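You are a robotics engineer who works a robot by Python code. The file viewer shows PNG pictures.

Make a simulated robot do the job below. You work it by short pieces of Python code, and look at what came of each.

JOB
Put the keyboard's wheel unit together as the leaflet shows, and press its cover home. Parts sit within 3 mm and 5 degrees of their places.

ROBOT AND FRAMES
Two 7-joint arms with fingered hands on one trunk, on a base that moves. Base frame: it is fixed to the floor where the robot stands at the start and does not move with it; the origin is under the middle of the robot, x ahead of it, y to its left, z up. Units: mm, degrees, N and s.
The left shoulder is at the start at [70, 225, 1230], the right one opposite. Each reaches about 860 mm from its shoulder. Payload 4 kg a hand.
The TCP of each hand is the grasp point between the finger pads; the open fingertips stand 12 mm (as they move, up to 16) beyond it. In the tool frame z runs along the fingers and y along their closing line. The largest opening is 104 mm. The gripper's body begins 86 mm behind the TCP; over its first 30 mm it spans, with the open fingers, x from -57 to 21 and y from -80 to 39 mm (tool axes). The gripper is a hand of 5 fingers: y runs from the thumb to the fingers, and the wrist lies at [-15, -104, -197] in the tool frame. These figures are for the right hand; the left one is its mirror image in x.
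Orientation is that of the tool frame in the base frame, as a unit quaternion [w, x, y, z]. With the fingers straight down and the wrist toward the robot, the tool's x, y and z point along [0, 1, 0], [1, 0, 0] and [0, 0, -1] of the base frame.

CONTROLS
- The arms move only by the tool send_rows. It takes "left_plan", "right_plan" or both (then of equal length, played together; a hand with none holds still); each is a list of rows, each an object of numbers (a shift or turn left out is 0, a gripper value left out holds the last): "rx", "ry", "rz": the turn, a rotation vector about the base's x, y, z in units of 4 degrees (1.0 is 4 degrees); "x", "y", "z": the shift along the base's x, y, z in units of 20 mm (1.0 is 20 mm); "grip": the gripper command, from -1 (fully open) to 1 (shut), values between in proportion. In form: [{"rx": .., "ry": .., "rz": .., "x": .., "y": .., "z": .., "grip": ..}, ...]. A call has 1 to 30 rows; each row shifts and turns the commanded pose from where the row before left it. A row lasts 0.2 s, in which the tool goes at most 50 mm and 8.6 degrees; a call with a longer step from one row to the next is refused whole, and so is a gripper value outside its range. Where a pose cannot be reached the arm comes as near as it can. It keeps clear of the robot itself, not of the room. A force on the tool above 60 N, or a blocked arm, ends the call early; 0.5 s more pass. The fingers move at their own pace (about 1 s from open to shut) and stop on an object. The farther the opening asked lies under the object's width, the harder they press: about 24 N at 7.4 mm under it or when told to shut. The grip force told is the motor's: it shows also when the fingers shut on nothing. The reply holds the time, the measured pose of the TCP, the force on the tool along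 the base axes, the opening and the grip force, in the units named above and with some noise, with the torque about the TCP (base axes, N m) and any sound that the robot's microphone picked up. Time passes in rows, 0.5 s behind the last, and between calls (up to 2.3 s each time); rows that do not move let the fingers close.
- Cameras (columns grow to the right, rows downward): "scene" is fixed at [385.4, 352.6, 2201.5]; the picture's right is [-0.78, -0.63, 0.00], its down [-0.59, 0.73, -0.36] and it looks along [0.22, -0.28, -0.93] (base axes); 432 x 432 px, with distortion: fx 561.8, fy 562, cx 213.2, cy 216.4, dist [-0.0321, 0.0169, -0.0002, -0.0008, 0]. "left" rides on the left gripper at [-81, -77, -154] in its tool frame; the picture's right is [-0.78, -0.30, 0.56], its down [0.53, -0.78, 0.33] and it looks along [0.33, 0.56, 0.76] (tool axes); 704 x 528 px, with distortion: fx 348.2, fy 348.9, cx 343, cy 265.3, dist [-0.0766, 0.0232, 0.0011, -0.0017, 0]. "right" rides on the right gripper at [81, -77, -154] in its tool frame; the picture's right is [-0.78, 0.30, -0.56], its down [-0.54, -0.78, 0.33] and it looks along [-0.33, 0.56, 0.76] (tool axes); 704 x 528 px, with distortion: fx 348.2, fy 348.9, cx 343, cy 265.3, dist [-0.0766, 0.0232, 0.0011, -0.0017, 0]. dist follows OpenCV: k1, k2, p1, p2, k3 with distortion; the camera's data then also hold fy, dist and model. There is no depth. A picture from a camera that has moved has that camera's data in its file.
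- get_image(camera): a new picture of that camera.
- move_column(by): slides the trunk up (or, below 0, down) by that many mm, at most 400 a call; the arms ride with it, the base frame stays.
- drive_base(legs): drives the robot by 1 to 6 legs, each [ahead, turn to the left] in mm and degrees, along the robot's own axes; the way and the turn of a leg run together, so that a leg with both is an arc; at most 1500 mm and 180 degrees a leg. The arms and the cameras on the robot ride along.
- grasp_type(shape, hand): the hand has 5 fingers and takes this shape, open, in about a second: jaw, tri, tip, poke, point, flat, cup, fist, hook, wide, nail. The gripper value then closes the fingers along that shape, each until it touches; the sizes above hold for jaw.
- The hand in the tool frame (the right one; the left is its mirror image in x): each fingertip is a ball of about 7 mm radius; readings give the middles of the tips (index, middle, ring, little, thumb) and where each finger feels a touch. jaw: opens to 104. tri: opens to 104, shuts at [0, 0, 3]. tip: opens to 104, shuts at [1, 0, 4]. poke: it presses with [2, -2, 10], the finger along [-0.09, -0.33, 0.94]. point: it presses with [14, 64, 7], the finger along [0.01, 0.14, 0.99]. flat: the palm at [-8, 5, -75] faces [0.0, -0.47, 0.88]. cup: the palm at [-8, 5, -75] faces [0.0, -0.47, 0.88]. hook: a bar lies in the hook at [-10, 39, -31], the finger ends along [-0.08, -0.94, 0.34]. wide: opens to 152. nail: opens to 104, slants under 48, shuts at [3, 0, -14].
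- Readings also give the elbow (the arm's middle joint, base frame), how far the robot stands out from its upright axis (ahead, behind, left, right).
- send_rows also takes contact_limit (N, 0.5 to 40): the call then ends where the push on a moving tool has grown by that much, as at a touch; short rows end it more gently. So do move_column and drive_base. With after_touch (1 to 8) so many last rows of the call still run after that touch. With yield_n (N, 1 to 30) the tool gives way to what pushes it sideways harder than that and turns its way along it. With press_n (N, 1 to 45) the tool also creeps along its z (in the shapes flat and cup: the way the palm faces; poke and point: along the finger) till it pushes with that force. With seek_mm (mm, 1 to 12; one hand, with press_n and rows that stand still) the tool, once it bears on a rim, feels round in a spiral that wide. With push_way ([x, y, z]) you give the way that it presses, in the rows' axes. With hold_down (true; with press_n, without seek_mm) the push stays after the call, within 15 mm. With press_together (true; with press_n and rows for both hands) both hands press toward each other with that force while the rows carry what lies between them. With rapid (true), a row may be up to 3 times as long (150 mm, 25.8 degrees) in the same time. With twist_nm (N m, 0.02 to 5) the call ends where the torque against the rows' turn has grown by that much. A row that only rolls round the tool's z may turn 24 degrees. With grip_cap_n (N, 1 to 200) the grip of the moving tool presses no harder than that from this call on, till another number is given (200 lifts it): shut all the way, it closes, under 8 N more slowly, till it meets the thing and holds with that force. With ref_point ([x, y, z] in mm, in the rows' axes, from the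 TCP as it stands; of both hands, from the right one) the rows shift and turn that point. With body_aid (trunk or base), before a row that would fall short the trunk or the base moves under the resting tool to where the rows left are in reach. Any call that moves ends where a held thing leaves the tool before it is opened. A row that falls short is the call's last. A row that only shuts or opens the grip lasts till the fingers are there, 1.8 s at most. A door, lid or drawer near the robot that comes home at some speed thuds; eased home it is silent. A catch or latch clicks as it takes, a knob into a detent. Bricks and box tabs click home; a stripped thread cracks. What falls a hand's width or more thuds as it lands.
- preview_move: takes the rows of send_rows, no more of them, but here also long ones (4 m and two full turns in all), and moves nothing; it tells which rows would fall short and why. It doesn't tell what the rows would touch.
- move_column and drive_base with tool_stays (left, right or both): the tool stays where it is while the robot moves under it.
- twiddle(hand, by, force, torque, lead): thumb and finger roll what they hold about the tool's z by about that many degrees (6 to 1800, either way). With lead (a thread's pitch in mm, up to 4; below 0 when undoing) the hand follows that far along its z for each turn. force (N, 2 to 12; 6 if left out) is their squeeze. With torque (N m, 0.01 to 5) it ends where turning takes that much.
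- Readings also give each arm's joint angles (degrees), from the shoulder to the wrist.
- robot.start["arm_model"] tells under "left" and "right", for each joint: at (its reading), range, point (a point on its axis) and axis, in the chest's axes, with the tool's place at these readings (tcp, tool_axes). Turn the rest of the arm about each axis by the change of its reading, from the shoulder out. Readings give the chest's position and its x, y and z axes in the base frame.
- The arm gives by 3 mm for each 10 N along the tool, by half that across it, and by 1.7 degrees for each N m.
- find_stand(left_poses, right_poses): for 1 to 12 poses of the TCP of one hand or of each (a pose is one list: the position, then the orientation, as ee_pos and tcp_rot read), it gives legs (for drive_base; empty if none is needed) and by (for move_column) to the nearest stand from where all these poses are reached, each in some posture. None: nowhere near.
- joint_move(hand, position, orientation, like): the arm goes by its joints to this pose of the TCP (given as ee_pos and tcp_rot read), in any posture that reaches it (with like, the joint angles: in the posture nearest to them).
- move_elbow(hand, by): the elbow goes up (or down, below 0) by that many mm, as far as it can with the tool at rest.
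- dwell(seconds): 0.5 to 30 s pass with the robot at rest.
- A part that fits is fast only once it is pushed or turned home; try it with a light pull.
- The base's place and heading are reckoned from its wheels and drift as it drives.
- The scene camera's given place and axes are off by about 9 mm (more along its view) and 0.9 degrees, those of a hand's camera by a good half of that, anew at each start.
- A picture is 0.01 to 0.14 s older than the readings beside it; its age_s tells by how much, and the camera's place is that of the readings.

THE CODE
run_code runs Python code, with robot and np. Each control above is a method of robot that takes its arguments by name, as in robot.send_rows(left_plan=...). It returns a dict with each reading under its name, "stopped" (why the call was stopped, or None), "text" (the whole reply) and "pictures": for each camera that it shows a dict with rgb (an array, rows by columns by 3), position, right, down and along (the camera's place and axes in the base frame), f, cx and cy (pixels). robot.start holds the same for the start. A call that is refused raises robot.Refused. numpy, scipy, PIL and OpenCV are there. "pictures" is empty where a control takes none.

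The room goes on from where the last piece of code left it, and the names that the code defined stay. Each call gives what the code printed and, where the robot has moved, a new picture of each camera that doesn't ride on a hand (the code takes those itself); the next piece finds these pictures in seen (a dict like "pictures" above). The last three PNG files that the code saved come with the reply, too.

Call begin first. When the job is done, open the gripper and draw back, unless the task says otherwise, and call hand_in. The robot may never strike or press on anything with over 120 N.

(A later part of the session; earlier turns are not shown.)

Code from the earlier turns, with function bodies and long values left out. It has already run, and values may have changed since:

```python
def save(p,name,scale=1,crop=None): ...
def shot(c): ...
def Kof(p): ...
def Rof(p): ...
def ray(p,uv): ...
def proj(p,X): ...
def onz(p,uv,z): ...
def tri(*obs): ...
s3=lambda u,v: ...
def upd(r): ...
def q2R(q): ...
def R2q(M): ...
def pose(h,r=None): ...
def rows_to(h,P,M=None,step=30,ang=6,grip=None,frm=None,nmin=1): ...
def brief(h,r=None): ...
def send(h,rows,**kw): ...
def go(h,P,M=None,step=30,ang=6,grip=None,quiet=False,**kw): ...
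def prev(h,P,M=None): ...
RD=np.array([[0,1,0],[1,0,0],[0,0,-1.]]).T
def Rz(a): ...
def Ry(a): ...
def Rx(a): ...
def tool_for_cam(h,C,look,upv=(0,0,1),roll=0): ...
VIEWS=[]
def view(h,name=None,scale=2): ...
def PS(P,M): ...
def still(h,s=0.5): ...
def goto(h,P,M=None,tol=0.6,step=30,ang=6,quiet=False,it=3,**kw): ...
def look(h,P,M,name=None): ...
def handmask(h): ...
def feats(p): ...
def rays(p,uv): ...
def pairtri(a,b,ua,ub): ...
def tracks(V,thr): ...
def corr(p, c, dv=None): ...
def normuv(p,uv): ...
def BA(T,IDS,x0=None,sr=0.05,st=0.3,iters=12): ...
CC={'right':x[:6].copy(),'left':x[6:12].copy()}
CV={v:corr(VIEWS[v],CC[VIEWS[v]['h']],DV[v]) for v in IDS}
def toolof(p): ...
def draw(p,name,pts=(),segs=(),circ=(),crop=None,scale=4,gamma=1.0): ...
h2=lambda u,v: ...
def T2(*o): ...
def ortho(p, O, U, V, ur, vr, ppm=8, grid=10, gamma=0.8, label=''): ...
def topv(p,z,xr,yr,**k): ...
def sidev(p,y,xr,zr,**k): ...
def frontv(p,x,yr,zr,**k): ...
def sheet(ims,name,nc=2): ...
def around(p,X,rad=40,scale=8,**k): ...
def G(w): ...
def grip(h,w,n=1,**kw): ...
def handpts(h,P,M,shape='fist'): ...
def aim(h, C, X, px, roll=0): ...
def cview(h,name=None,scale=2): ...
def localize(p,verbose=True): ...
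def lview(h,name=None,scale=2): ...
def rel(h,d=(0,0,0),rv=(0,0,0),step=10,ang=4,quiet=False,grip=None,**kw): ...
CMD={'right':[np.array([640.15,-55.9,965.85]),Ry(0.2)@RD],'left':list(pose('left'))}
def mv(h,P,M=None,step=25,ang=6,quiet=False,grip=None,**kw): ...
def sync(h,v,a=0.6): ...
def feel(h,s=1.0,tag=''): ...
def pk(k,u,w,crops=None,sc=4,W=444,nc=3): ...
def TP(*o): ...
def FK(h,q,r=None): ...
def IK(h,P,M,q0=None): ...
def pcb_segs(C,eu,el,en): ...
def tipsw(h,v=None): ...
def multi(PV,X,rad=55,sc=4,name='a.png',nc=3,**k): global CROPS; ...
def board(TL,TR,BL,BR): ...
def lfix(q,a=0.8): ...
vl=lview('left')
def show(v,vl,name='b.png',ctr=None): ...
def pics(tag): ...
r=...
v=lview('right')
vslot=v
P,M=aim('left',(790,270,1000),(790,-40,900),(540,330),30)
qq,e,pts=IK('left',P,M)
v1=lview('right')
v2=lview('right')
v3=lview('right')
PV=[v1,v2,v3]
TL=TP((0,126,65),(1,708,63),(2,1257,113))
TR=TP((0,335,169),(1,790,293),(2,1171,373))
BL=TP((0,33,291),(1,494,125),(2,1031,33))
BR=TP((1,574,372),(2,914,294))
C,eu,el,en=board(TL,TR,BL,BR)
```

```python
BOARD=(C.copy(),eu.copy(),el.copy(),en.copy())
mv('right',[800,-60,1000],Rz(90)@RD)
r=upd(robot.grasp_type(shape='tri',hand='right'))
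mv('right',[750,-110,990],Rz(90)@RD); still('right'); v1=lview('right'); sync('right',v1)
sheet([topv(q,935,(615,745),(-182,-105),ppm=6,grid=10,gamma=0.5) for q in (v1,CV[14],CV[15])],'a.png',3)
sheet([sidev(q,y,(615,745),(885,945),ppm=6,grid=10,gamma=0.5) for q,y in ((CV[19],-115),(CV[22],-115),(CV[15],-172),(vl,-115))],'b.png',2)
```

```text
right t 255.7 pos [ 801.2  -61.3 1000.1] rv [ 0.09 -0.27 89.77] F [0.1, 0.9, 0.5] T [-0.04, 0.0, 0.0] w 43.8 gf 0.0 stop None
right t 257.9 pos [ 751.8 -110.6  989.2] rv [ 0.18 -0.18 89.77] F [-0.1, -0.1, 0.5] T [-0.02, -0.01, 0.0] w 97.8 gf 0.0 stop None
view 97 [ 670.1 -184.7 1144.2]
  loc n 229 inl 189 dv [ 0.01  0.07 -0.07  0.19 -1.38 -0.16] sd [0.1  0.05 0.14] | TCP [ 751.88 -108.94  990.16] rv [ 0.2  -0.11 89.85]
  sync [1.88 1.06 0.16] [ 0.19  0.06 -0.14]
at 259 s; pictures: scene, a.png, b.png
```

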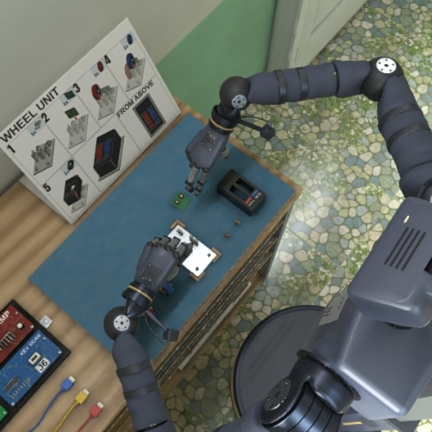

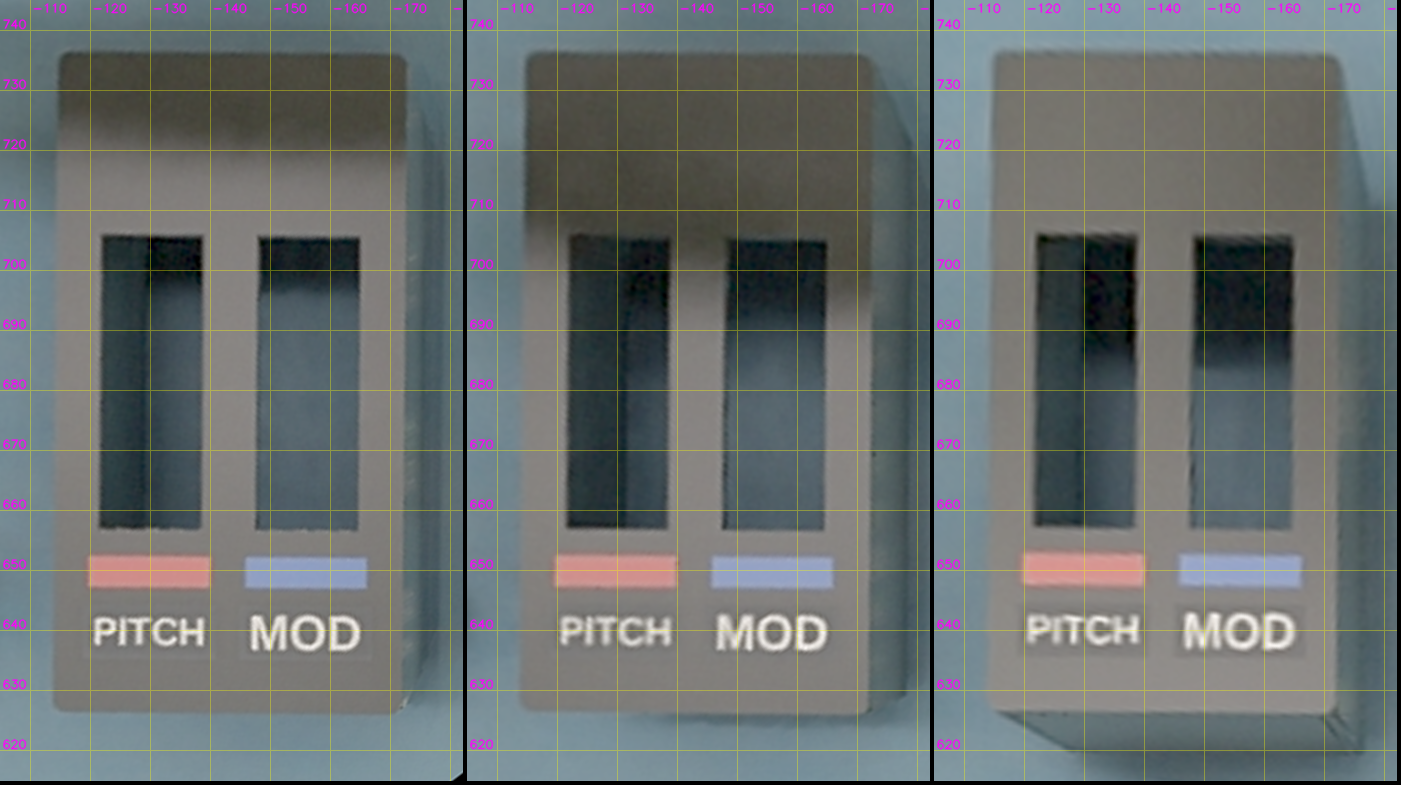

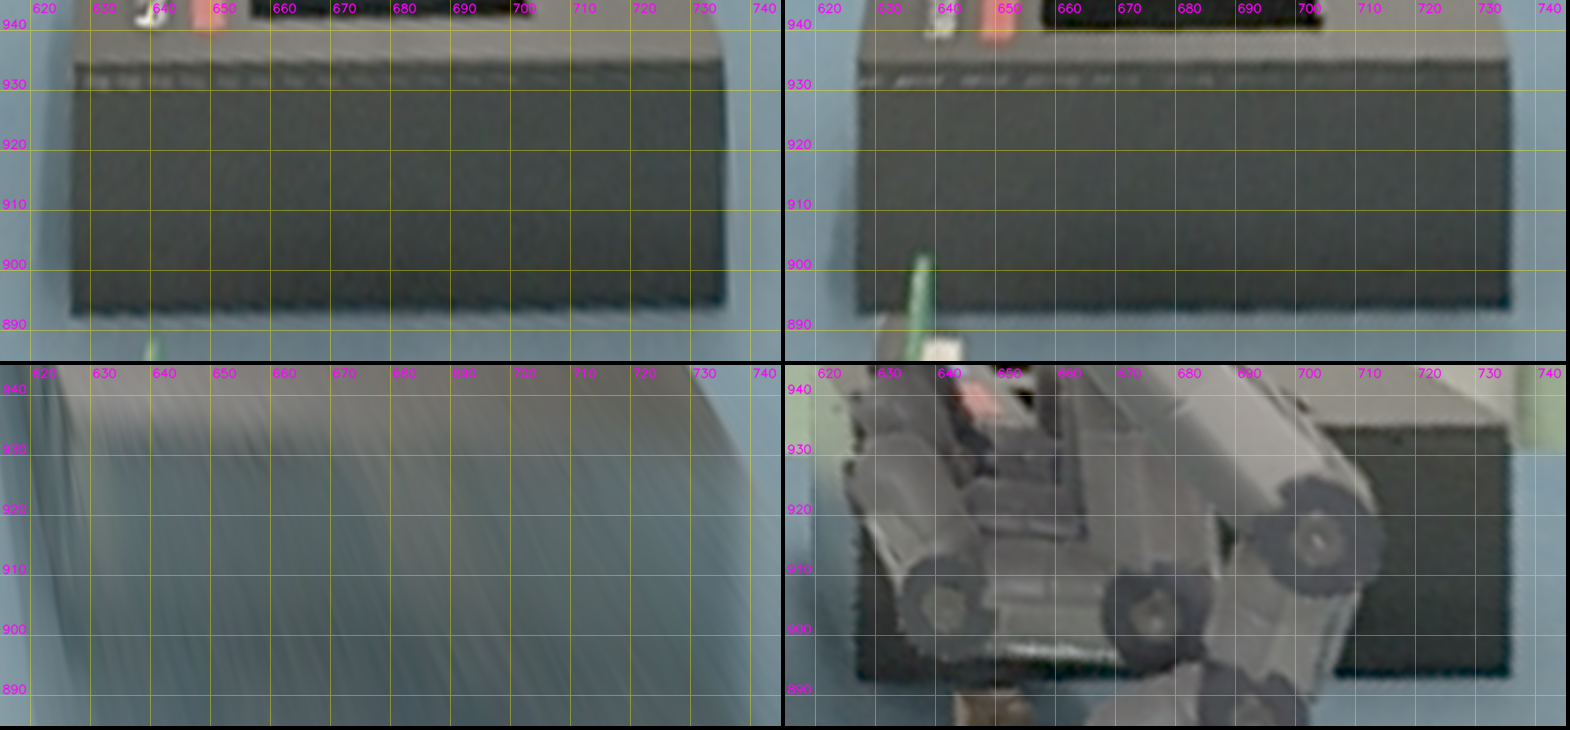

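```python
Mc=Rz(-0.4)@Rx(1.0)@Rz(90)@RD
grip('right',74,n=2,grip_cap_n=200)
mv('right',[681.2,-143.0,965],Mc); still('right'); v=lview('right'); sync('right',v,0.8)
mv('right',[681.2,-143.0,924],Mc,step=6,contact_limit=3); still('right'); v=lview('right'); sync('right',v)
grip('right',0,n=4,grip_cap_n=12); feel('right'); 
a=corr(view('right'),CC['right'])
r=mv('right',CMD['right'][0]+[0,0,4],step=2); r=feel('right'); b=corr(view('right'),CC['right'])
sheet([draw(q,None,crop=(200,180,500,480),scale=2,gamma=0.6) for q in (a,b)],'a.png',2)
```

```text
w 73.1 gf 0.0 F [0.1, -0.4, 0.1] [[8.4, 44.0, 3.3], [-9.0, 44.1, 4.2], [-25.2, -8.3, -56.3], [-36.5, -7.6, -61.3], [-0.3, -44.7, 2.8]] None
right t 263.3 pos [ 679.1 -142.8  964.4] rv [ 0.45 -0.45 89.66] F [-0.3, 0.3, 0.4] T [0.01, 0.02, -0.01] w 72.7 gf 0.1 stop None
view 98 [ 597.3 -221.3 1117.4]
  loc n 187 inl 161 dv [-0.01  0.04  0.    0.85  0.22 -0.01] sd [0.06 0.07 0.15] | TCP [ 680.21 -142.9   964.28] rv [ 0.46 -0.55 89.74]
  sync [-0.99  0.1  -0.72] [-0.36 -0.06  0.14]
right t 266.0 pos [ 681.  -145.1  924.7] rv [ 0.72 -0.72 89.42] F [0.1, 0.1, 0.4] T [0.0, -0.01, 0.01] w 72.7 gf 0.0 stop None
view 99 [ 598.8 -223.5 1077.3]
  loc n 162 inl 131 dv [-0.03 -0.06 -0.03  0.45  1.34  0.06] sd [0.06 0.1  0.19] | TCP [ 681.59 -143.44  924.68] rv [ 0.79 -0.8  89.42]
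  sync [ 0.39 -0.44  0.68] [ 0.02  0.   -0.18]
w 52.4 gf 12.0 F [-0.6, 0.0, 0.1] [[9.2, 32.5, 3.5], [-8.7, 33.2, 3.8], [-24.8, -7.4, -63.4], [-36.0, -6.1, -69.4], [0.6, -35.1, 2.8]] None
 p [681.1, -145.1, 924.9] F [0.03, 0.21, 0.13] w 52.3 gf 11.9 tips [9.2, 32.5, 3.5] [-8.7, 33.2, 3.8] [0.6, -35.1, 2.8] touch [[9.4, 28.4, 4.6], [-8.7, 28.7, 3.8], [0.2, -29.1, 3.3]] 
view 100 [ 598.7 -223.4 1077.4]
right t 270.4 pos [ 681.6 -142.8  928.9] rv [ 0.72 -0.72 89.42] F [-0.3, 0.5, -0.7] T [-0.01, 0.02, -0.01] w 51.8 gf 12.1 stop None
    right_touch: [[9.0, 27.8, 3.3], [-9.2, 28.2, 4.3], -, -, [1.0, -30.2, 3.2]]
 p [681.5, -142.8, 928.7] F [0.11, -0.17, -0.51] w 51.8 gf 11.9 tips [9.2, 32.5, 3.5] [-8.7, 33.2, 3.8] [0.9, -34.5, 2.3] touch [[8.8, 27.6, 4.2], [-9.3, 27.4, 3.9], [1.0, -30.2, 3.3]] 
view 101 [ 599.4 -222.7 1081.5]
at 271 s; pictures: scene, a.png
```

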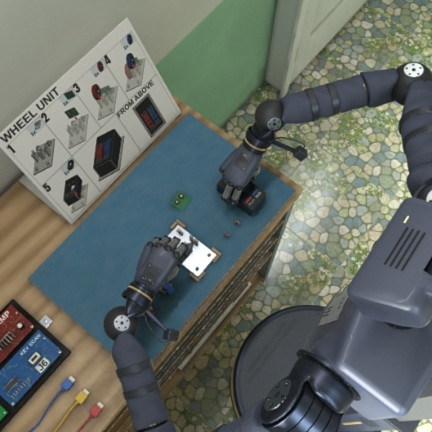

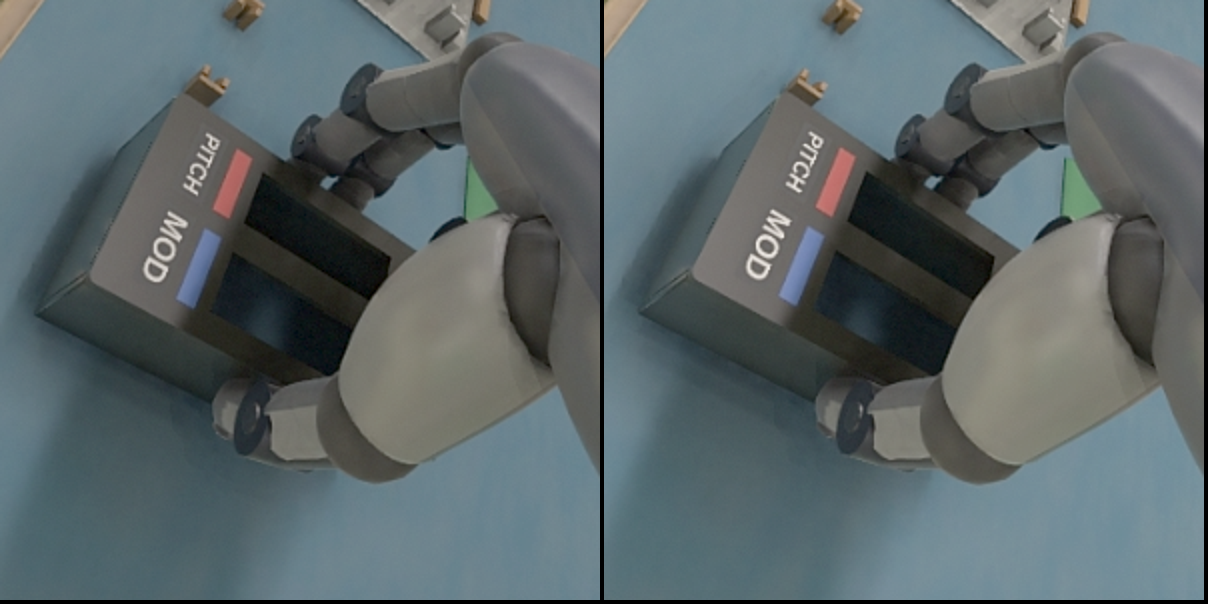

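```python
mv('right',CMD['right'][0]+[15,-27,0],step=6); c=corr(view('right'),CC['right'])
mv('right',CMD['right'][0]+[0,0,-4.3],step=1.5,contact_limit=3); feel('right')
grip('right',74,n=2,grip_cap_n=200)
mv('right',CMD['right'][0]+[0,0,55],step=10,contact_limit=4)
r=upd(robot.grasp_type(shape='nail',hand='right'))
grip('right',47,n=6)
C,eu,el,en=BOARD
Mg=Rz(5.5)@Ry(-13)@Rz(90)@RD; NOTCH=np.array([2,0.2,-9.7])
Pg=C+7.3*eu-0.8*en-Mg@NOTCH; print(Pg)
mv('right',Pg+[0,0,75],Mg)
mv('right',Pg-25*Mg[:,2],Mg,step=12); feel('right'); v=lview('right'); sync('right',v,0.8)
def nails(P,M,w=47): return [P+M@(NOTCH+[0,s*(w/2+3),0]) for s in (1,-1)]
sheet([draw(c,None,crop=(200,180,500,480),scale=2,gamma=0.6),draw(v,None,crop=(250,220,450,420),scale=3,gamma=0.6,segs=pcb_segs(*BOARD)+[nails(Pg,Mg)])],'a.png',2)
```

```text
right t 273.2 pos [ 696.4 -169.   929.3] rv [ 0.72 -0.72 89.42] F [0.4, -0.5, 0.2] T [0.01, -0.04, 0.0] w 51.8 gf 12.2 stop None
    right_touch: [[8.3, 28.1, 3.3], [-9.2, 28.4, 4.0], -, -, [0.4, -29.7, 2.5]]
view 102 [ 612.8 -248.5 1080.4]
right t 274.1 pos [ 694.6 -169.3  924.6] rv [ 0.72 -0.72 89.42] F [0.4, 0.6, 0.3] T [0.02, 0.0, 0.0] w 51.8 gf 11.9 stop None
    right_touch: [[8.6, 27.6, 4.0], [-8.8, 27.5, 4.1], -, -, [0.7, -29.8, 3.0]]
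 p [694.6, -169.2, 924.7] F [0.03, 0.23, -0.16] w 51.8 gf 12.0 tips [9.2, 32.5, 3.5] [-8.7, 33.2, 3.8] [0.9, -34.5, 2.3] touch [[8.8, 27.3, 3.5], [-8.7, 28.2, 4.2], [1.3, -29.8, 2.6]] 
w 74.5 gf 0.1 F [0.2, -0.1, -0.2] [[9.9, 44.0, 4.0], [-9.2, 43.4, 4.0], [-25.6, -7.3, -56.6], [-35.9, -8.5, -61.3], [0.0, -45.9, 3.3]] None
right t 279.4 pos [ 695.6 -170.4  979.3] rv [ 0.72 -0.72 89.42] F [0.8, 0.4, 0.3] T [0.04, -0.01, -0.01] w 74.5 gf 0.0 stop None
w 47.2 gf 0.1 F [0.3, 0.9, -0.3] [[-0.3, 29.6, -13.9], [-8.6, -3.8, -47.2], [-24.7, -7.1, -55.1], [-35.9, -8.5, -61.3], [1.2, -30.6, -13.9]] None
[799.02 -36.3  890.14]
right t 285.1 pos [794.  -37.1 965.5] rv [ -9.86 -10.59  94.86] F [-0.2, 0.4, 0.1] T [0.02, -0.02, 0.02] w 47.2 gf 0.2 stop None
  OFF by 5.10097756831088
right t 286.6 pos [793.2 -37.9 914.4] rv [ -9.78 -10.88  94.97] F [0.2, 0.1, 0.0] T [0.01, 0.01, -0.02] w 47.2 gf 0.0 stop None
 p [793.2, -37.9, 914.2] F [-0.21, 0.11, -0.16] w 47.2 gf 0.1 tips [-0.3, 29.6, -13.9] [-8.6, -3.8, -47.2] [1.2, -30.6, -13.9] touch [] 
view 103 [ 686.5 -125.7 1045.3]
  loc n 130 inl 87 dv [-0.    0.02 -0.02  0.67  0.38 -0.07] sd [0.15 0.16 0.18] | TCP [793.41 -37.73 913.58] rv [ -9.76 -10.9   95.02]
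  sync [-0.02 -0.89 -0.92] [ 0.09  0.01 -0.02]
at 288 s; pictures: scene, a.png
```

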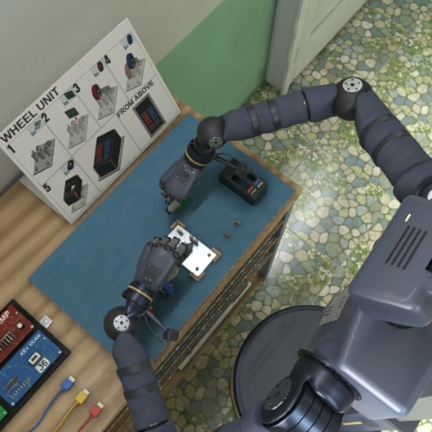

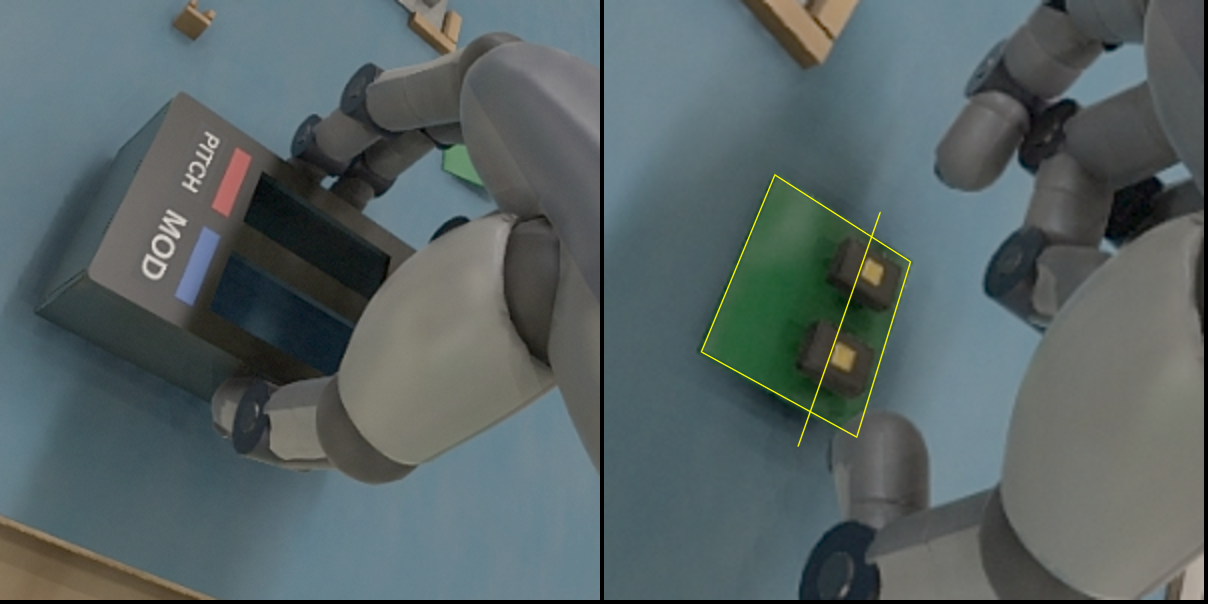

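```python
mv('right',Pg+[0,0.4,0]-3*Mg[:,2],Mg,step=4,contact_limit=2); still('right'); v=lview('right'); sync('right',v)
mv('right',Pg+[0,0.4,0],Mg,step=1.5,contact_limit=2); feel('right'); v=lview('right'); sync('right',v)
print('board in tool',v['tool'][1].T@(C+7.3*eu-0.8*en-v['tool'][0]))
draw(v,'a.png',crop=(260,230,450,400),scale=5,gamma=0.6,segs=pcb_segs(*BOARD))
```

```text
right t 289.2 pos [795.9 -34.4 894.1] rv [ -9.78 -10.88  94.97] F [-0.4, 0.3, -0.5] T [0.03, 0.02, 0.02] w 47.2 gf 0.1 stop None
  OFF by 3.0864570606234696
view 104 [ 689.6 -121.2 1026.3]
  loc n 95 inl 70 dv [ 0.01 -0.11 -0.04  0.74 -0.89  0.26] sd [0.19 0.2  0.23] | TCP [796.64 -34.6  894.89] rv [ -9.77 -10.88  94.98]
  sync [-1.72  1.36  1.82] [ 0.08  0.01 -0.06]
right t 290.6 pos [799.3 -35.8 891. ] rv [ -9.68 -10.78  94.98] F [0.5, -0.2, -0.3] T [0.01, -0.03, 0.01] w 47.2 gf 0.1 stop None
 p [799.5, -36.1, 891.0] F [-0.07, 0.17, 0.24] w 47.2 gf 0.0 tips [-0.3, 29.6, -13.9] [-8.6, -3.8, -47.2] [1.2, -30.6, -13.9] touch [] 
view 105 [ 692.9 -123.1 1023.7]
  loc n 107 inl 76 dv [-0.07  0.    0.02 -0.34 -0.61 -0.51] sd [0.19 0.17 0.19] | TCP [798.82 -36.24 891.49] rv [ -9.77 -10.87  94.99]
  sync [-0.2  -0.34  1.35] [ 0.07  0.02 -0.05]
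board in tool [ 2.11  0.13 -8.34]
at 292 s; pictures: scene, a.png
```

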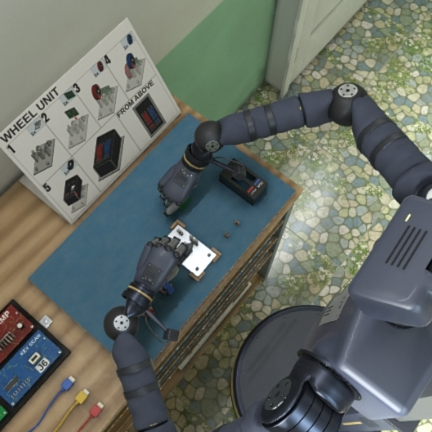

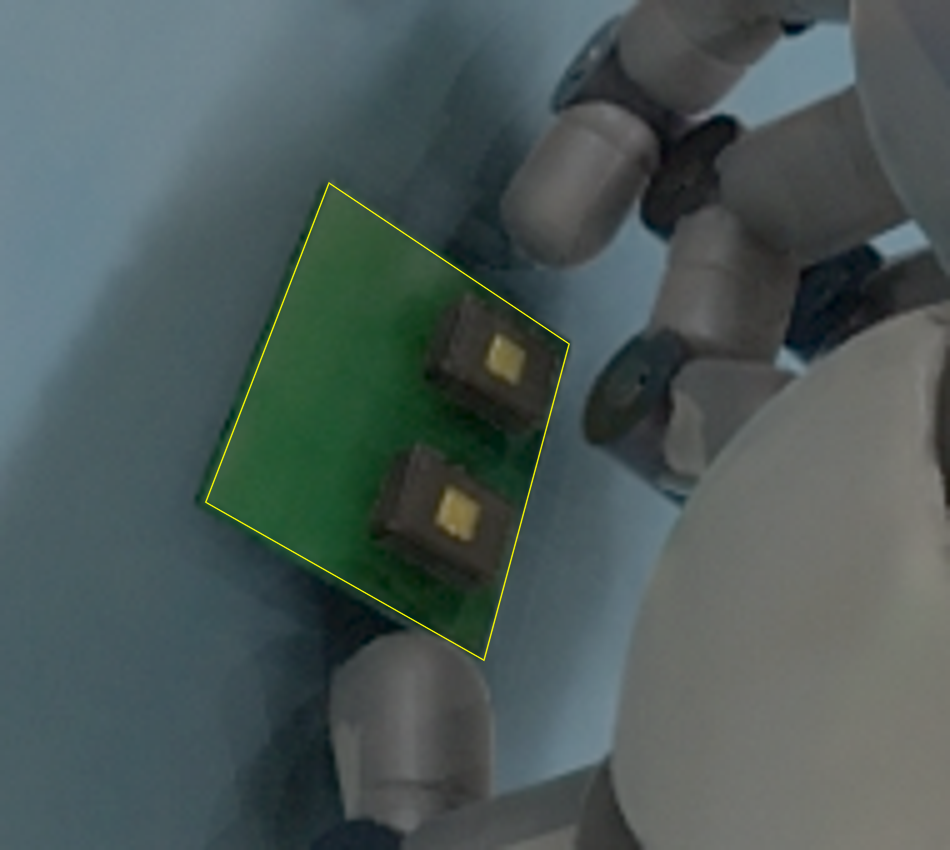

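```python
mv('right',CMD['right'][0]+1.6*Mg[:,2],Mg,step=1,contact_limit=2); feel('right'); v=lview('right')
bt=v['tool'][1].T@(C+7.3*eu-0.8*en-v['tool'][0]); print('board in tool',bt)
if bt[2]<-9.4:
    grip('right',0,n=4,grip_cap_n=5); feel('right'); feel('right'); v=lview('right')
draw(v,'a.png',crop=(260,230,450,400),scale=5,gamma=0.6,segs=pcb_segs(*BOARD))
```

```text
right t 292.4 pos [799.1 -35.6 888.6] rv [ -9.78 -10.88  94.97] F [-0.4, 0.6, 0.4] T [-0.01, -0.01, -0.01] w 47.2 gf 0.1 stop None
 p [799.2, -35.6, 888.4] F [0.13, 0.03, -0.08] w 47.2 gf 0.1 tips [-0.3, 29.6, -13.9] [-8.6, -3.8, -47.2] [1.2, -30.6, -13.9] touch [] 
view 106 [ 692.7 -123.1 1019.7]
  loc n 98 inl 68 dv [-0.05  0.02 -0.06  0.35  0.19  0.06] sd [0.36 0.22 0.24] | TCP [799.46 -35.33 888.24] rv [ -9.77 -10.95  94.97]
board in tool [  2.07  -0.7  -11.67]
w 32.6 gf 4.8 F [-0.4, 1.3, 3.6] [[1.2, 23.1, -14.8], [-9.1, -3.1, -55.6], [-24.9, -7.9, -62.4], [-36.0, -7.6, -68.2], [0.2, -24.9, -15.0]] None
 p [798.3, -36.3, 889.9] F [-0.21, 0.0, 2.46] w 31.5 gf 4.9 tips [2.6, 21.6, -13.4] [-9.0, -1.7, -56.5] [1.0, -23.7, -14.6] touch [[1.5, 18.5, -9.6], [2.2, -21.3, -10.0]] 
 p [798.3, -36.3, 889.9] F [-0.12, 0.55, 2.43] w 31.5 gf 5.0 tips [2.6, 21.6, -13.4] [-9.0, -1.7, -56.5] [1.0, -23.7, -14.6] touch [[1.8, 19.3, -10.5], [1.9, -20.1, -9.9]] 
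view 107 [ 692.5 -122.8 1022.1]
  loc n 96 inl 69 dv [-0.04 -0.03  0.05  0.18 -0.42 -0.57] sd [0.19 0.19 0.22] | TCP [798.94 -35.69 889.87] rv [ -9.76 -10.89  94.99]
at 297 s; pictures: scene, a.png
```

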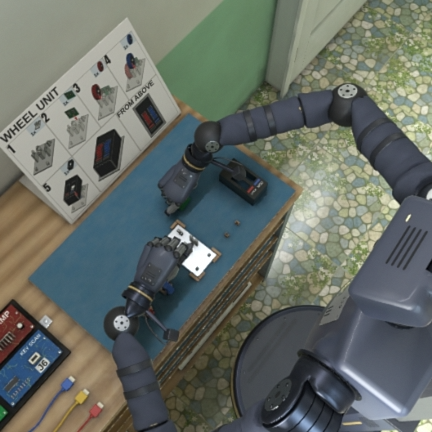

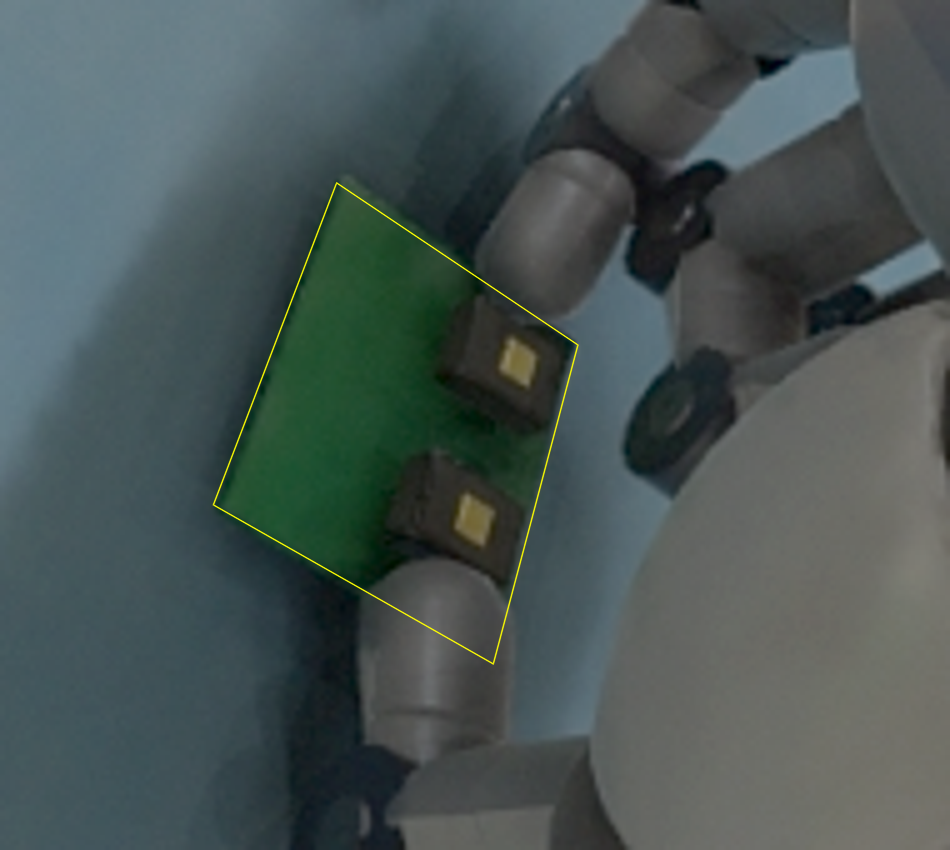

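```python
ims=[]
def rp(): return draw(corr(view('right'),CC['right']),None,crop=(285,250,405,380),scale=4,gamma=0.6)
mv('right',CMD['right'][0]+[0,0,6],step=1.5,quiet=True); r=feel('right'); ims.append(rp())
for k in range(2):
    if r['right_width']<25: break
    send('right',[{'z':0.07},{'z':0.07},{'z':-0.07},{'z':-0.07}]*3); r=feel('right'); ims.append(rp())
sheet(ims,'b.png',3)
```

```text
p [799.3, -36.0, 894.4] F [0.18, 0.0, -0.15] w 29.0 gf 4.5 tips [1.8, 21.1, -13.4] [-9.0, -1.7, -56.5] [2.2, -24.3, -14.8] touch [[1.1, 17.4, -9.0], [3.9, -22.0, -9.1]] 
view 108 [ 693.2 -123.  1026.7]
 p [799.7, -35.7, 896.6] F [0.05, -0.01, 0.06] w 29.0 gf 4.8 tips [1.8, 21.1, -13.4] [-9.0, -1.7, -56.5] [2.2, -24.3, -14.8] touch [[1.6, 17.3, -8.9], [3.8, -22.4, -8.8]] 
view 109 [ 693.2 -124.2 1026.9]
 p [799.0, -36.0, 895.6] F [-0.13, -0.02, -0.17] w 29.0 gf 5.1 tips [1.8, 21.1, -13.4] [-9.0, -1.7, -56.5] [2.2, -24.3, -14.8] touch [[1.2, 16.6, -9.1], [3.4, -22.1, -9.5]] 
view 110 [ 692.4 -123.9 1026.8]
at 307 s; pictures: scene, b.png
```

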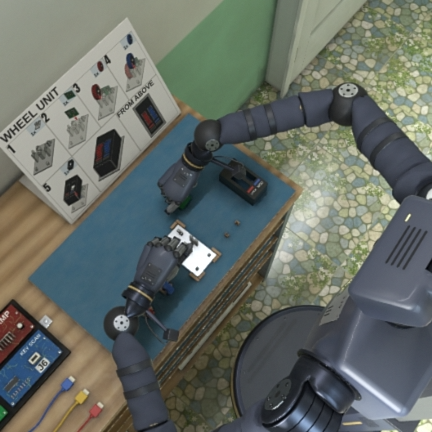

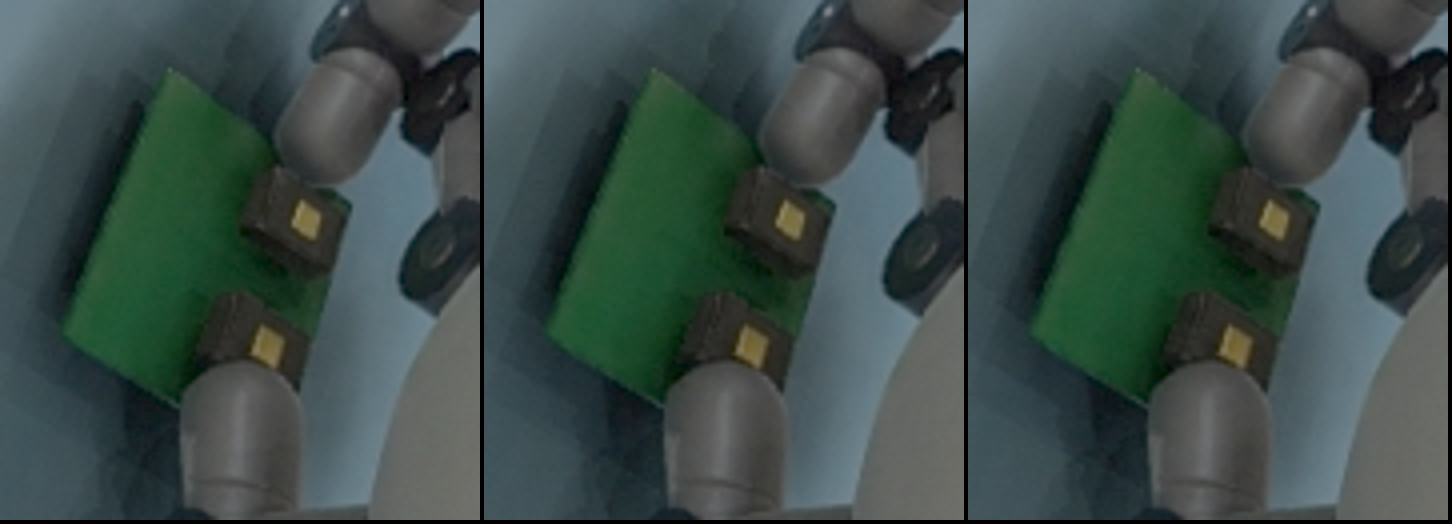

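```python
r=mv('right',CMD['right'][0]+[0,0,30],step=5)
if not r['stopped']: r=mv('right',[660,-56,930],Rz(-0.4)@Ry(-15)@Rz(90)@RD,step=12,ang=3)
for b,z in ((45,940),(70,948),(90,948)):
    if r['stopped']: break
    M=Rz(-0.4)@Ry(-b)@Rz(90)@RD; P=np.array([650.5,-56,z])
    pv=robot.preview_move(right_plan=rows_to('right',P,M,12,3,frm=CMD['right'])); print(pv['text'].split('\n')[0])
    r=mv('right',P,M,step=12,ang=3); print(r['right_joint angles'],r['right_elbow'])
feel('right'); v=lview('right','a.png')
```

```text
right t 308.0 pos [798.6 -35.1 925.2] rv [ -9.78 -10.88  94.97] F [0.8, 0.8, 0.4] T [0.03, 0.02, -0.02] w 29.0 gf 4.6 stop None
    right_touch: [[1.1, 17.3, -8.8], -, -, -, [4.4, -20.9, -8.8]]
right t 311.3 pos [661.3 -56.8 930.1] rv [-11.62 -11.62  89.11] F [-0.4, 0.0, -0.1] T [0.04, -0.03, 0.01] w 29.0 gf 5.0 stop None
    right_touch: [[1.4, 17.2, -8.4], -, -, -, [4.5, -21.3, -9.8]]
every row is in reach
right t 313.7 pos [651.2 -57.5 939.2] rv [-35.46 -35.09  84.42] F [-0.5, -0.2, 0.5] T [-0.02, -0.01, -0.01] w 29.0 gf 4.4 stop None
    right_touch: [[0.5, 17.3, -8.9], -, -, -, [4.1, -21.2, -8.8]]
[60.3, 51.0, -92.6, 136.1, 12.4, -48.3, 1.3] [487.5, -466.7, 1121.2]
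every row is in reach
right t 316.5 pos [650.9 -57.4 946. ] rv [-54.5  -53.94  77.4 ] F [-0.3, 0.6, 0.7] T [0.0, 0.01, -0.02] w 29.0 gf 5.4 stop None
    right_touch: [[1.6, 17.4, -8.9], -, -, -, [3.7, -21.5, -9.1]]
[42.7, 50.9, -91.4, 136.0, -30.8, -49.9, 4.3] [446.5, -469.8, 1068.4]
every row is in reach
right t 318.3 pos [651.2 -58.  948.3] rv [-69.61 -69.02  68.73] F [-0.2, 0.2, 0.6] T [0.04, 0.04, 0.0] w 29.0 gf 4.9 stop None
    right_touch: [[1.2, 17.4, -8.9], -, -, -, [4.2, -21.8, -9.4]]
[33.1, 49.0, -92.2, 127.7, -67.0, -49.9, 13.7] [417.1, -461.2, 1036.6]
 p [651.1, -57.9, 948.3] F [0.09, -0.07, -0.13] w 29.0 gf 4.6 tips [2.1, 20.7, -13.6] [-9.0, -1.7, -56.5] [2.2, -24.3, -14.8] touch [[1.0, 16.7, -9.5], [3.9, -22.0, -9.0]] 
view 111 [ 496.8 -132.2  867.3]
  loc n 11 inl 9 dv [ 0.03  0.02 -0.1   0.43 -0.84  0.17] sd [0.33 0.54 0.41] | TCP [651.84 -57.66 949.33] rv [-69.4  -69.05  68.81]
at 319 s; pictures: scene, a.png
```

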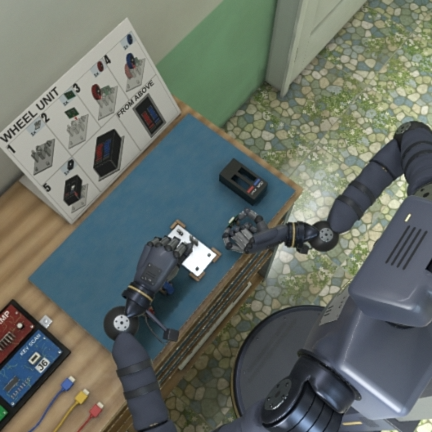

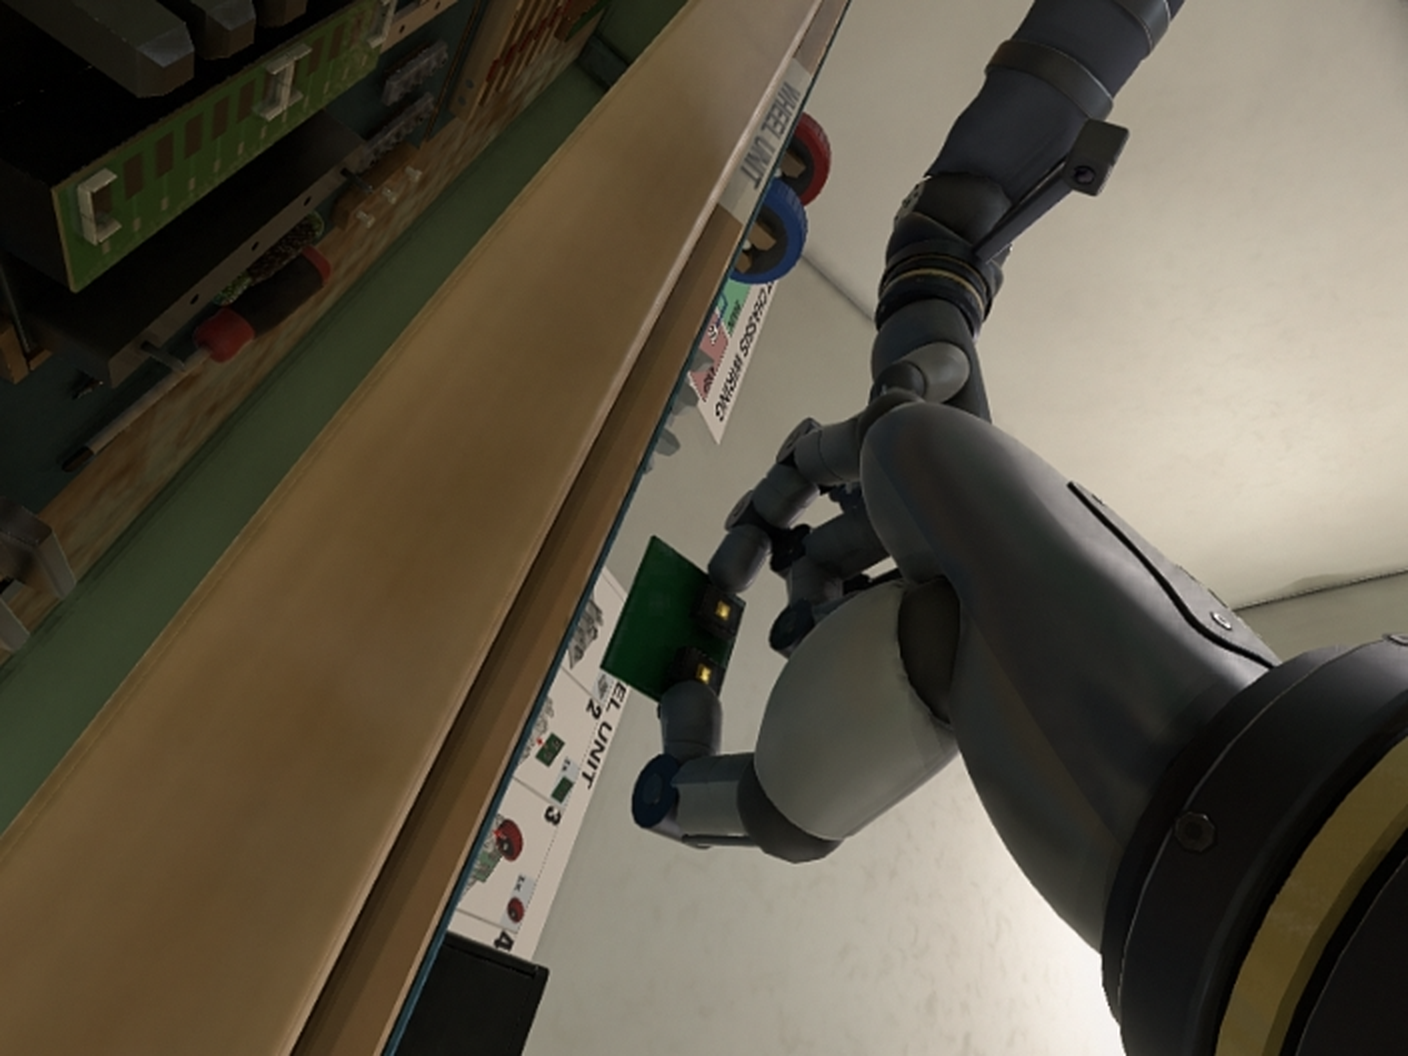

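```python
vin=v
P,M=aim('left',(641,215,1015),(641,-58,915),(560,330),35); print(P,handpts('left',P,M).min(0))
mv('left',P,M); still('left'); vl=lview('left'); sync('left',vl)
v93=vslot
ims=[sidev(vl,-38,(610,670),(888,965),ppm=9,grid=5,gamma=0.55,label='y-38'),sidev(vl,-78,(610,670),(888,965),ppm=9,grid=5,gamma=0.55,label='y-78')]
sheet(ims,'a.png',2)
vv=[localize(VIEWS[k],False) for k in (73,74,42,52)]
sheet([topv(q,906.5,(630,652),(-88,-28),ppm=11,grid=5,gamma=0.6) for q in vv],'b.png',2)
Pt,Mt=vin['tool']
sheet([ortho(vin,Pt+Mt@[0,0,-9.6],Mt[:,1],Mt[:,0],(30,-30),(-15,35),ppm=11,grid=5,gamma=0.45)],'c.png',1)
```

```text
[ 724.72   43.95 1008.22] [640.51  32.74 967.55]
left t 320.2 pos [ 726.5   45.  1010. ] rv [-42.96 -49.9  -82.82] F [0.2, 0.4, 0.5] T [-0.02, 0.02, -0.02] w 95.9 gf 0.0 stop None
    right_touch: [[0.8, 17.1, -9.5], -, -, -, [3.4, -21.7, -9.2]]
view 112 [ 643.7  215.7 1017.9]
  loc n 92 inl 74 dv [ 0.08  0.07 -0.08 -0.52 -0.16 -0.3 ] sd [0.23 0.26 0.28] | TCP [ 726.66   44.37 1010.64] rv [-42.75 -49.73 -82.73]
  sync [1.94 0.43 2.42] [-0.1   0.34 -0.07]
at 321 s; pictures: scene, a.png, b.png, c.png
```

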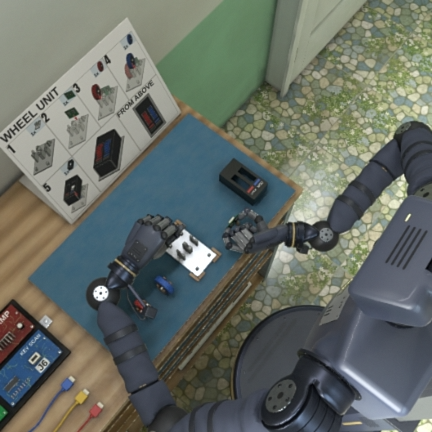

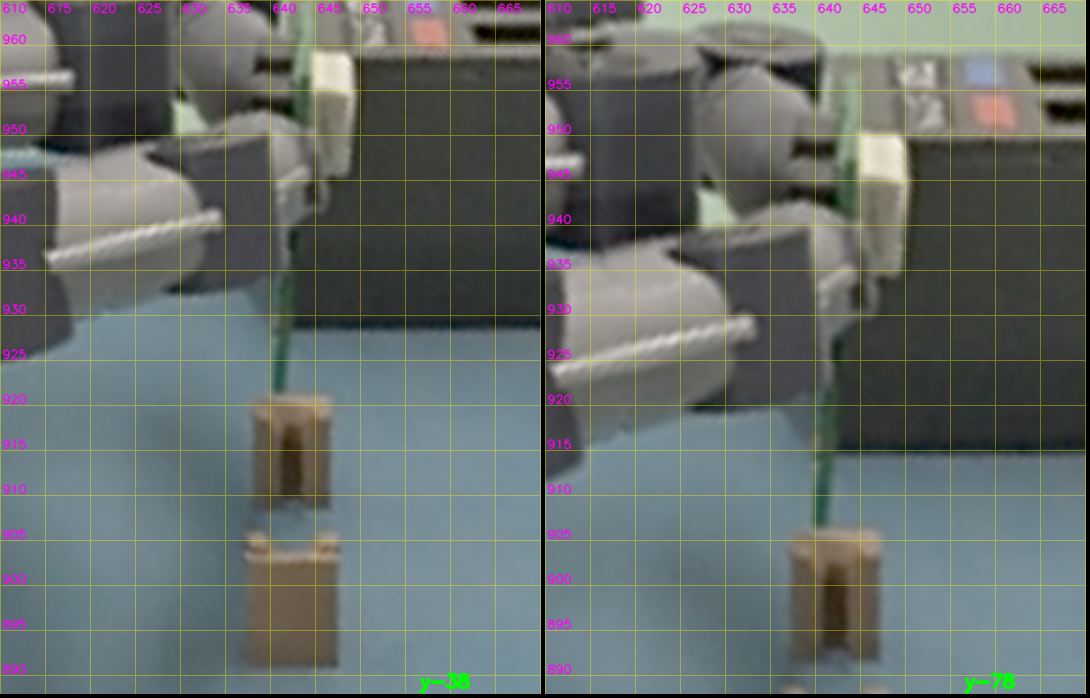

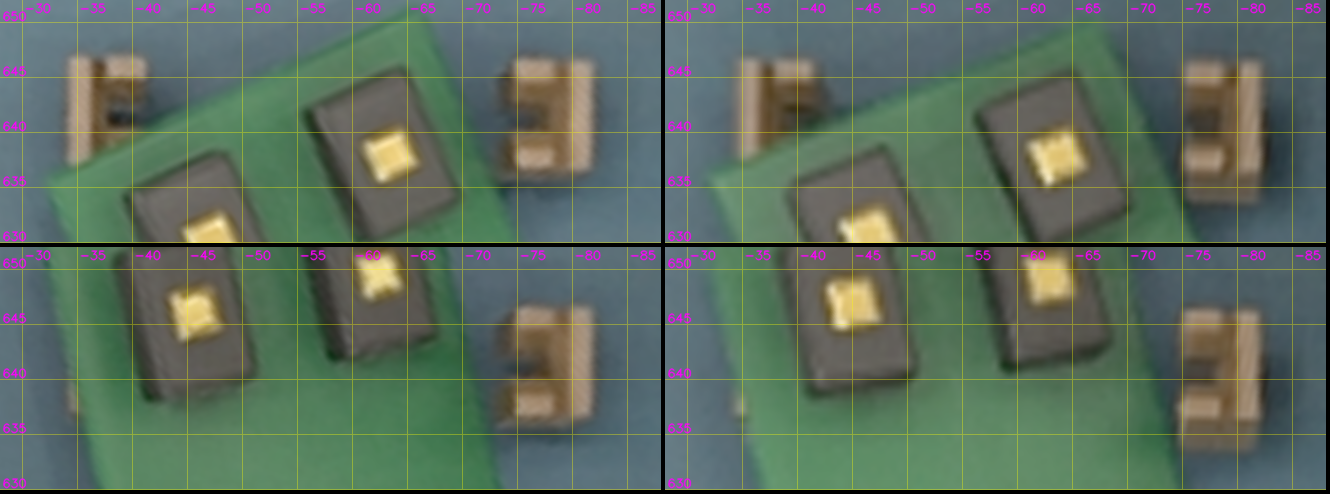

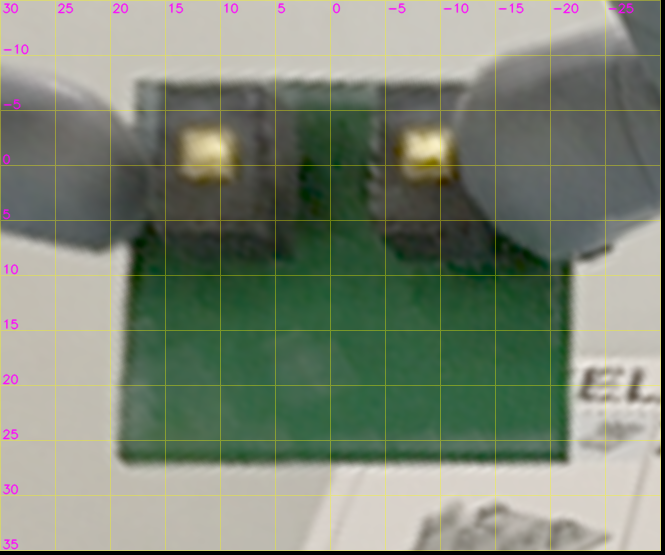

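```python
Mh=Rz(-0.4)@Ry(-93)@Rz(90)@RD
mv('right',CMD['right'][0]+[0,1.6,-11],Mh,step=3,contact_limit=2); feel('right')
def lside(ys,xr,zr,ppm=9):
    q=corr(view('left'),CC['left'],vl['dv']); return [sidev(q,y,xr,zr,ppm=ppm,grid=5,gamma=0.55,label='y%g'%y) for y in ys]
v=view('right'); print(toolof(v)[0])
sheet(lside((-38,-78),(610,670),(888,955)),'a.png',2)
```

```text
right t 321.8 pos [650.5 -56.1 937. ] rv [-72.01 -71.03  67.68] F [-0.4, 0.8, -0.8] T [-0.05, 0.03, -0.04] w 29.0 gf 4.3 stop None
    right_touch: [[1.5, 17.1, -8.6], -, -, -, [4.6, -21.9, -8.8]]
 p [650.7, -56.3, 937.1] F [0.05, 0.1, 0.12] w 29.0 gf 5.0 tips [2.1, 20.7, -13.6] [-9.0, -1.7, -56.5] [2.2, -24.3, -14.8] touch [[0.7, 16.1, -8.1], [4.1, -23.0, -9.0]] 
view 113 [ 498.6 -130.7  847.5]
[648.66 -54.69 936.91]
view 114 [ 643.7  215.8 1017.9]
at 323 s; pictures: scene, a.png
```

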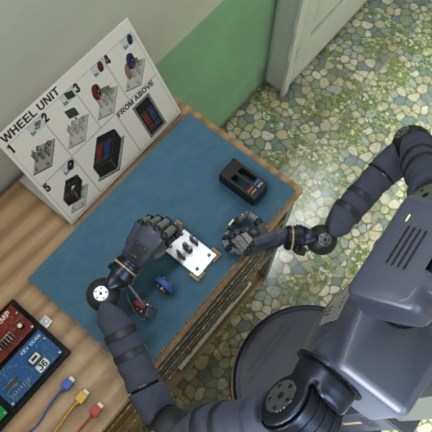

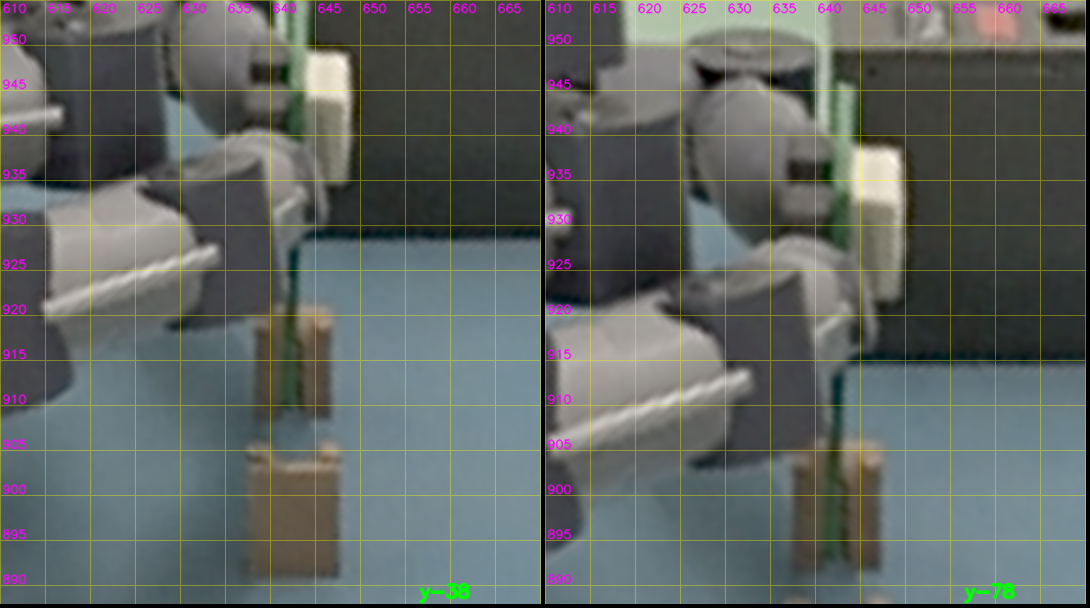

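```python
r=mv('right',CMD['right'][0]+[0.2,0,-8],step=1.5,contact_limit=2); r=feel('right')
ims=lside((-38,),(590,670),(888,955))
if not r['stopped'] and abs(r['right_mean force'][2])<1:
    r=mv('right',CMD['right'][0]+[0,0,-5],step=1.5,contact_limit=2); r=feel('right')
    ims+=lside((-38,),(590,670),(888,955))
sheet(ims,'a.png',2); view('right','b.png',1);
```

```text
right t 325.1 pos [650.5 -54.7 928.5] rv [-72.01 -71.03  67.68] F [-1.0, -0.9, 0.0] T [-0.02, 0.0, 0.0] w 27.8 gf 5.3 stop None
    right_touch: [[1.0, 16.2, -8.7], -, -, -, [3.2, -22.2, -8.3]]
 p [650.3, -54.6, 928.5] F [-0.09, -1.09, 0.05] w 27.5 gf 5.0 tips [2.1, 20.7, -13.6] [-9.0, -1.7, -56.5] [2.2, -23.3, -14.6] touch [[0.9, 15.8, -9.6], [3.8, -22.6, -7.5]] 
view 115 [ 643.7  215.6 1018. ]
right t 327.3 pos [651.7 -55.1 925.1] rv [-72.01 -71.03  67.68] F [0.2, -1.4, 0.2] T [-0.02, -0.02, -0.03] w 27.3 gf 4.7 stop None
    right_touch: [[1.4, 16.8, -9.1], -, -, -, [2.6, -21.9, -8.5]]
 p [651.8, -55.1, 925.1] F [-0.35, -0.27, 0.16] w 27.3 gf 4.9 tips [2.1, 20.7, -13.6] [-9.0, -1.7, -56.5] [2.2, -23.3, -14.6] touch [[1.8, 16.7, -8.8], [2.8, -22.2, -8.3]] 
view 116 [ 643.7  215.7 1017.9]
view 117 [ 500.8 -130.1  834.5]
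at 328 s; pictures: scene, a.png, b.png
```

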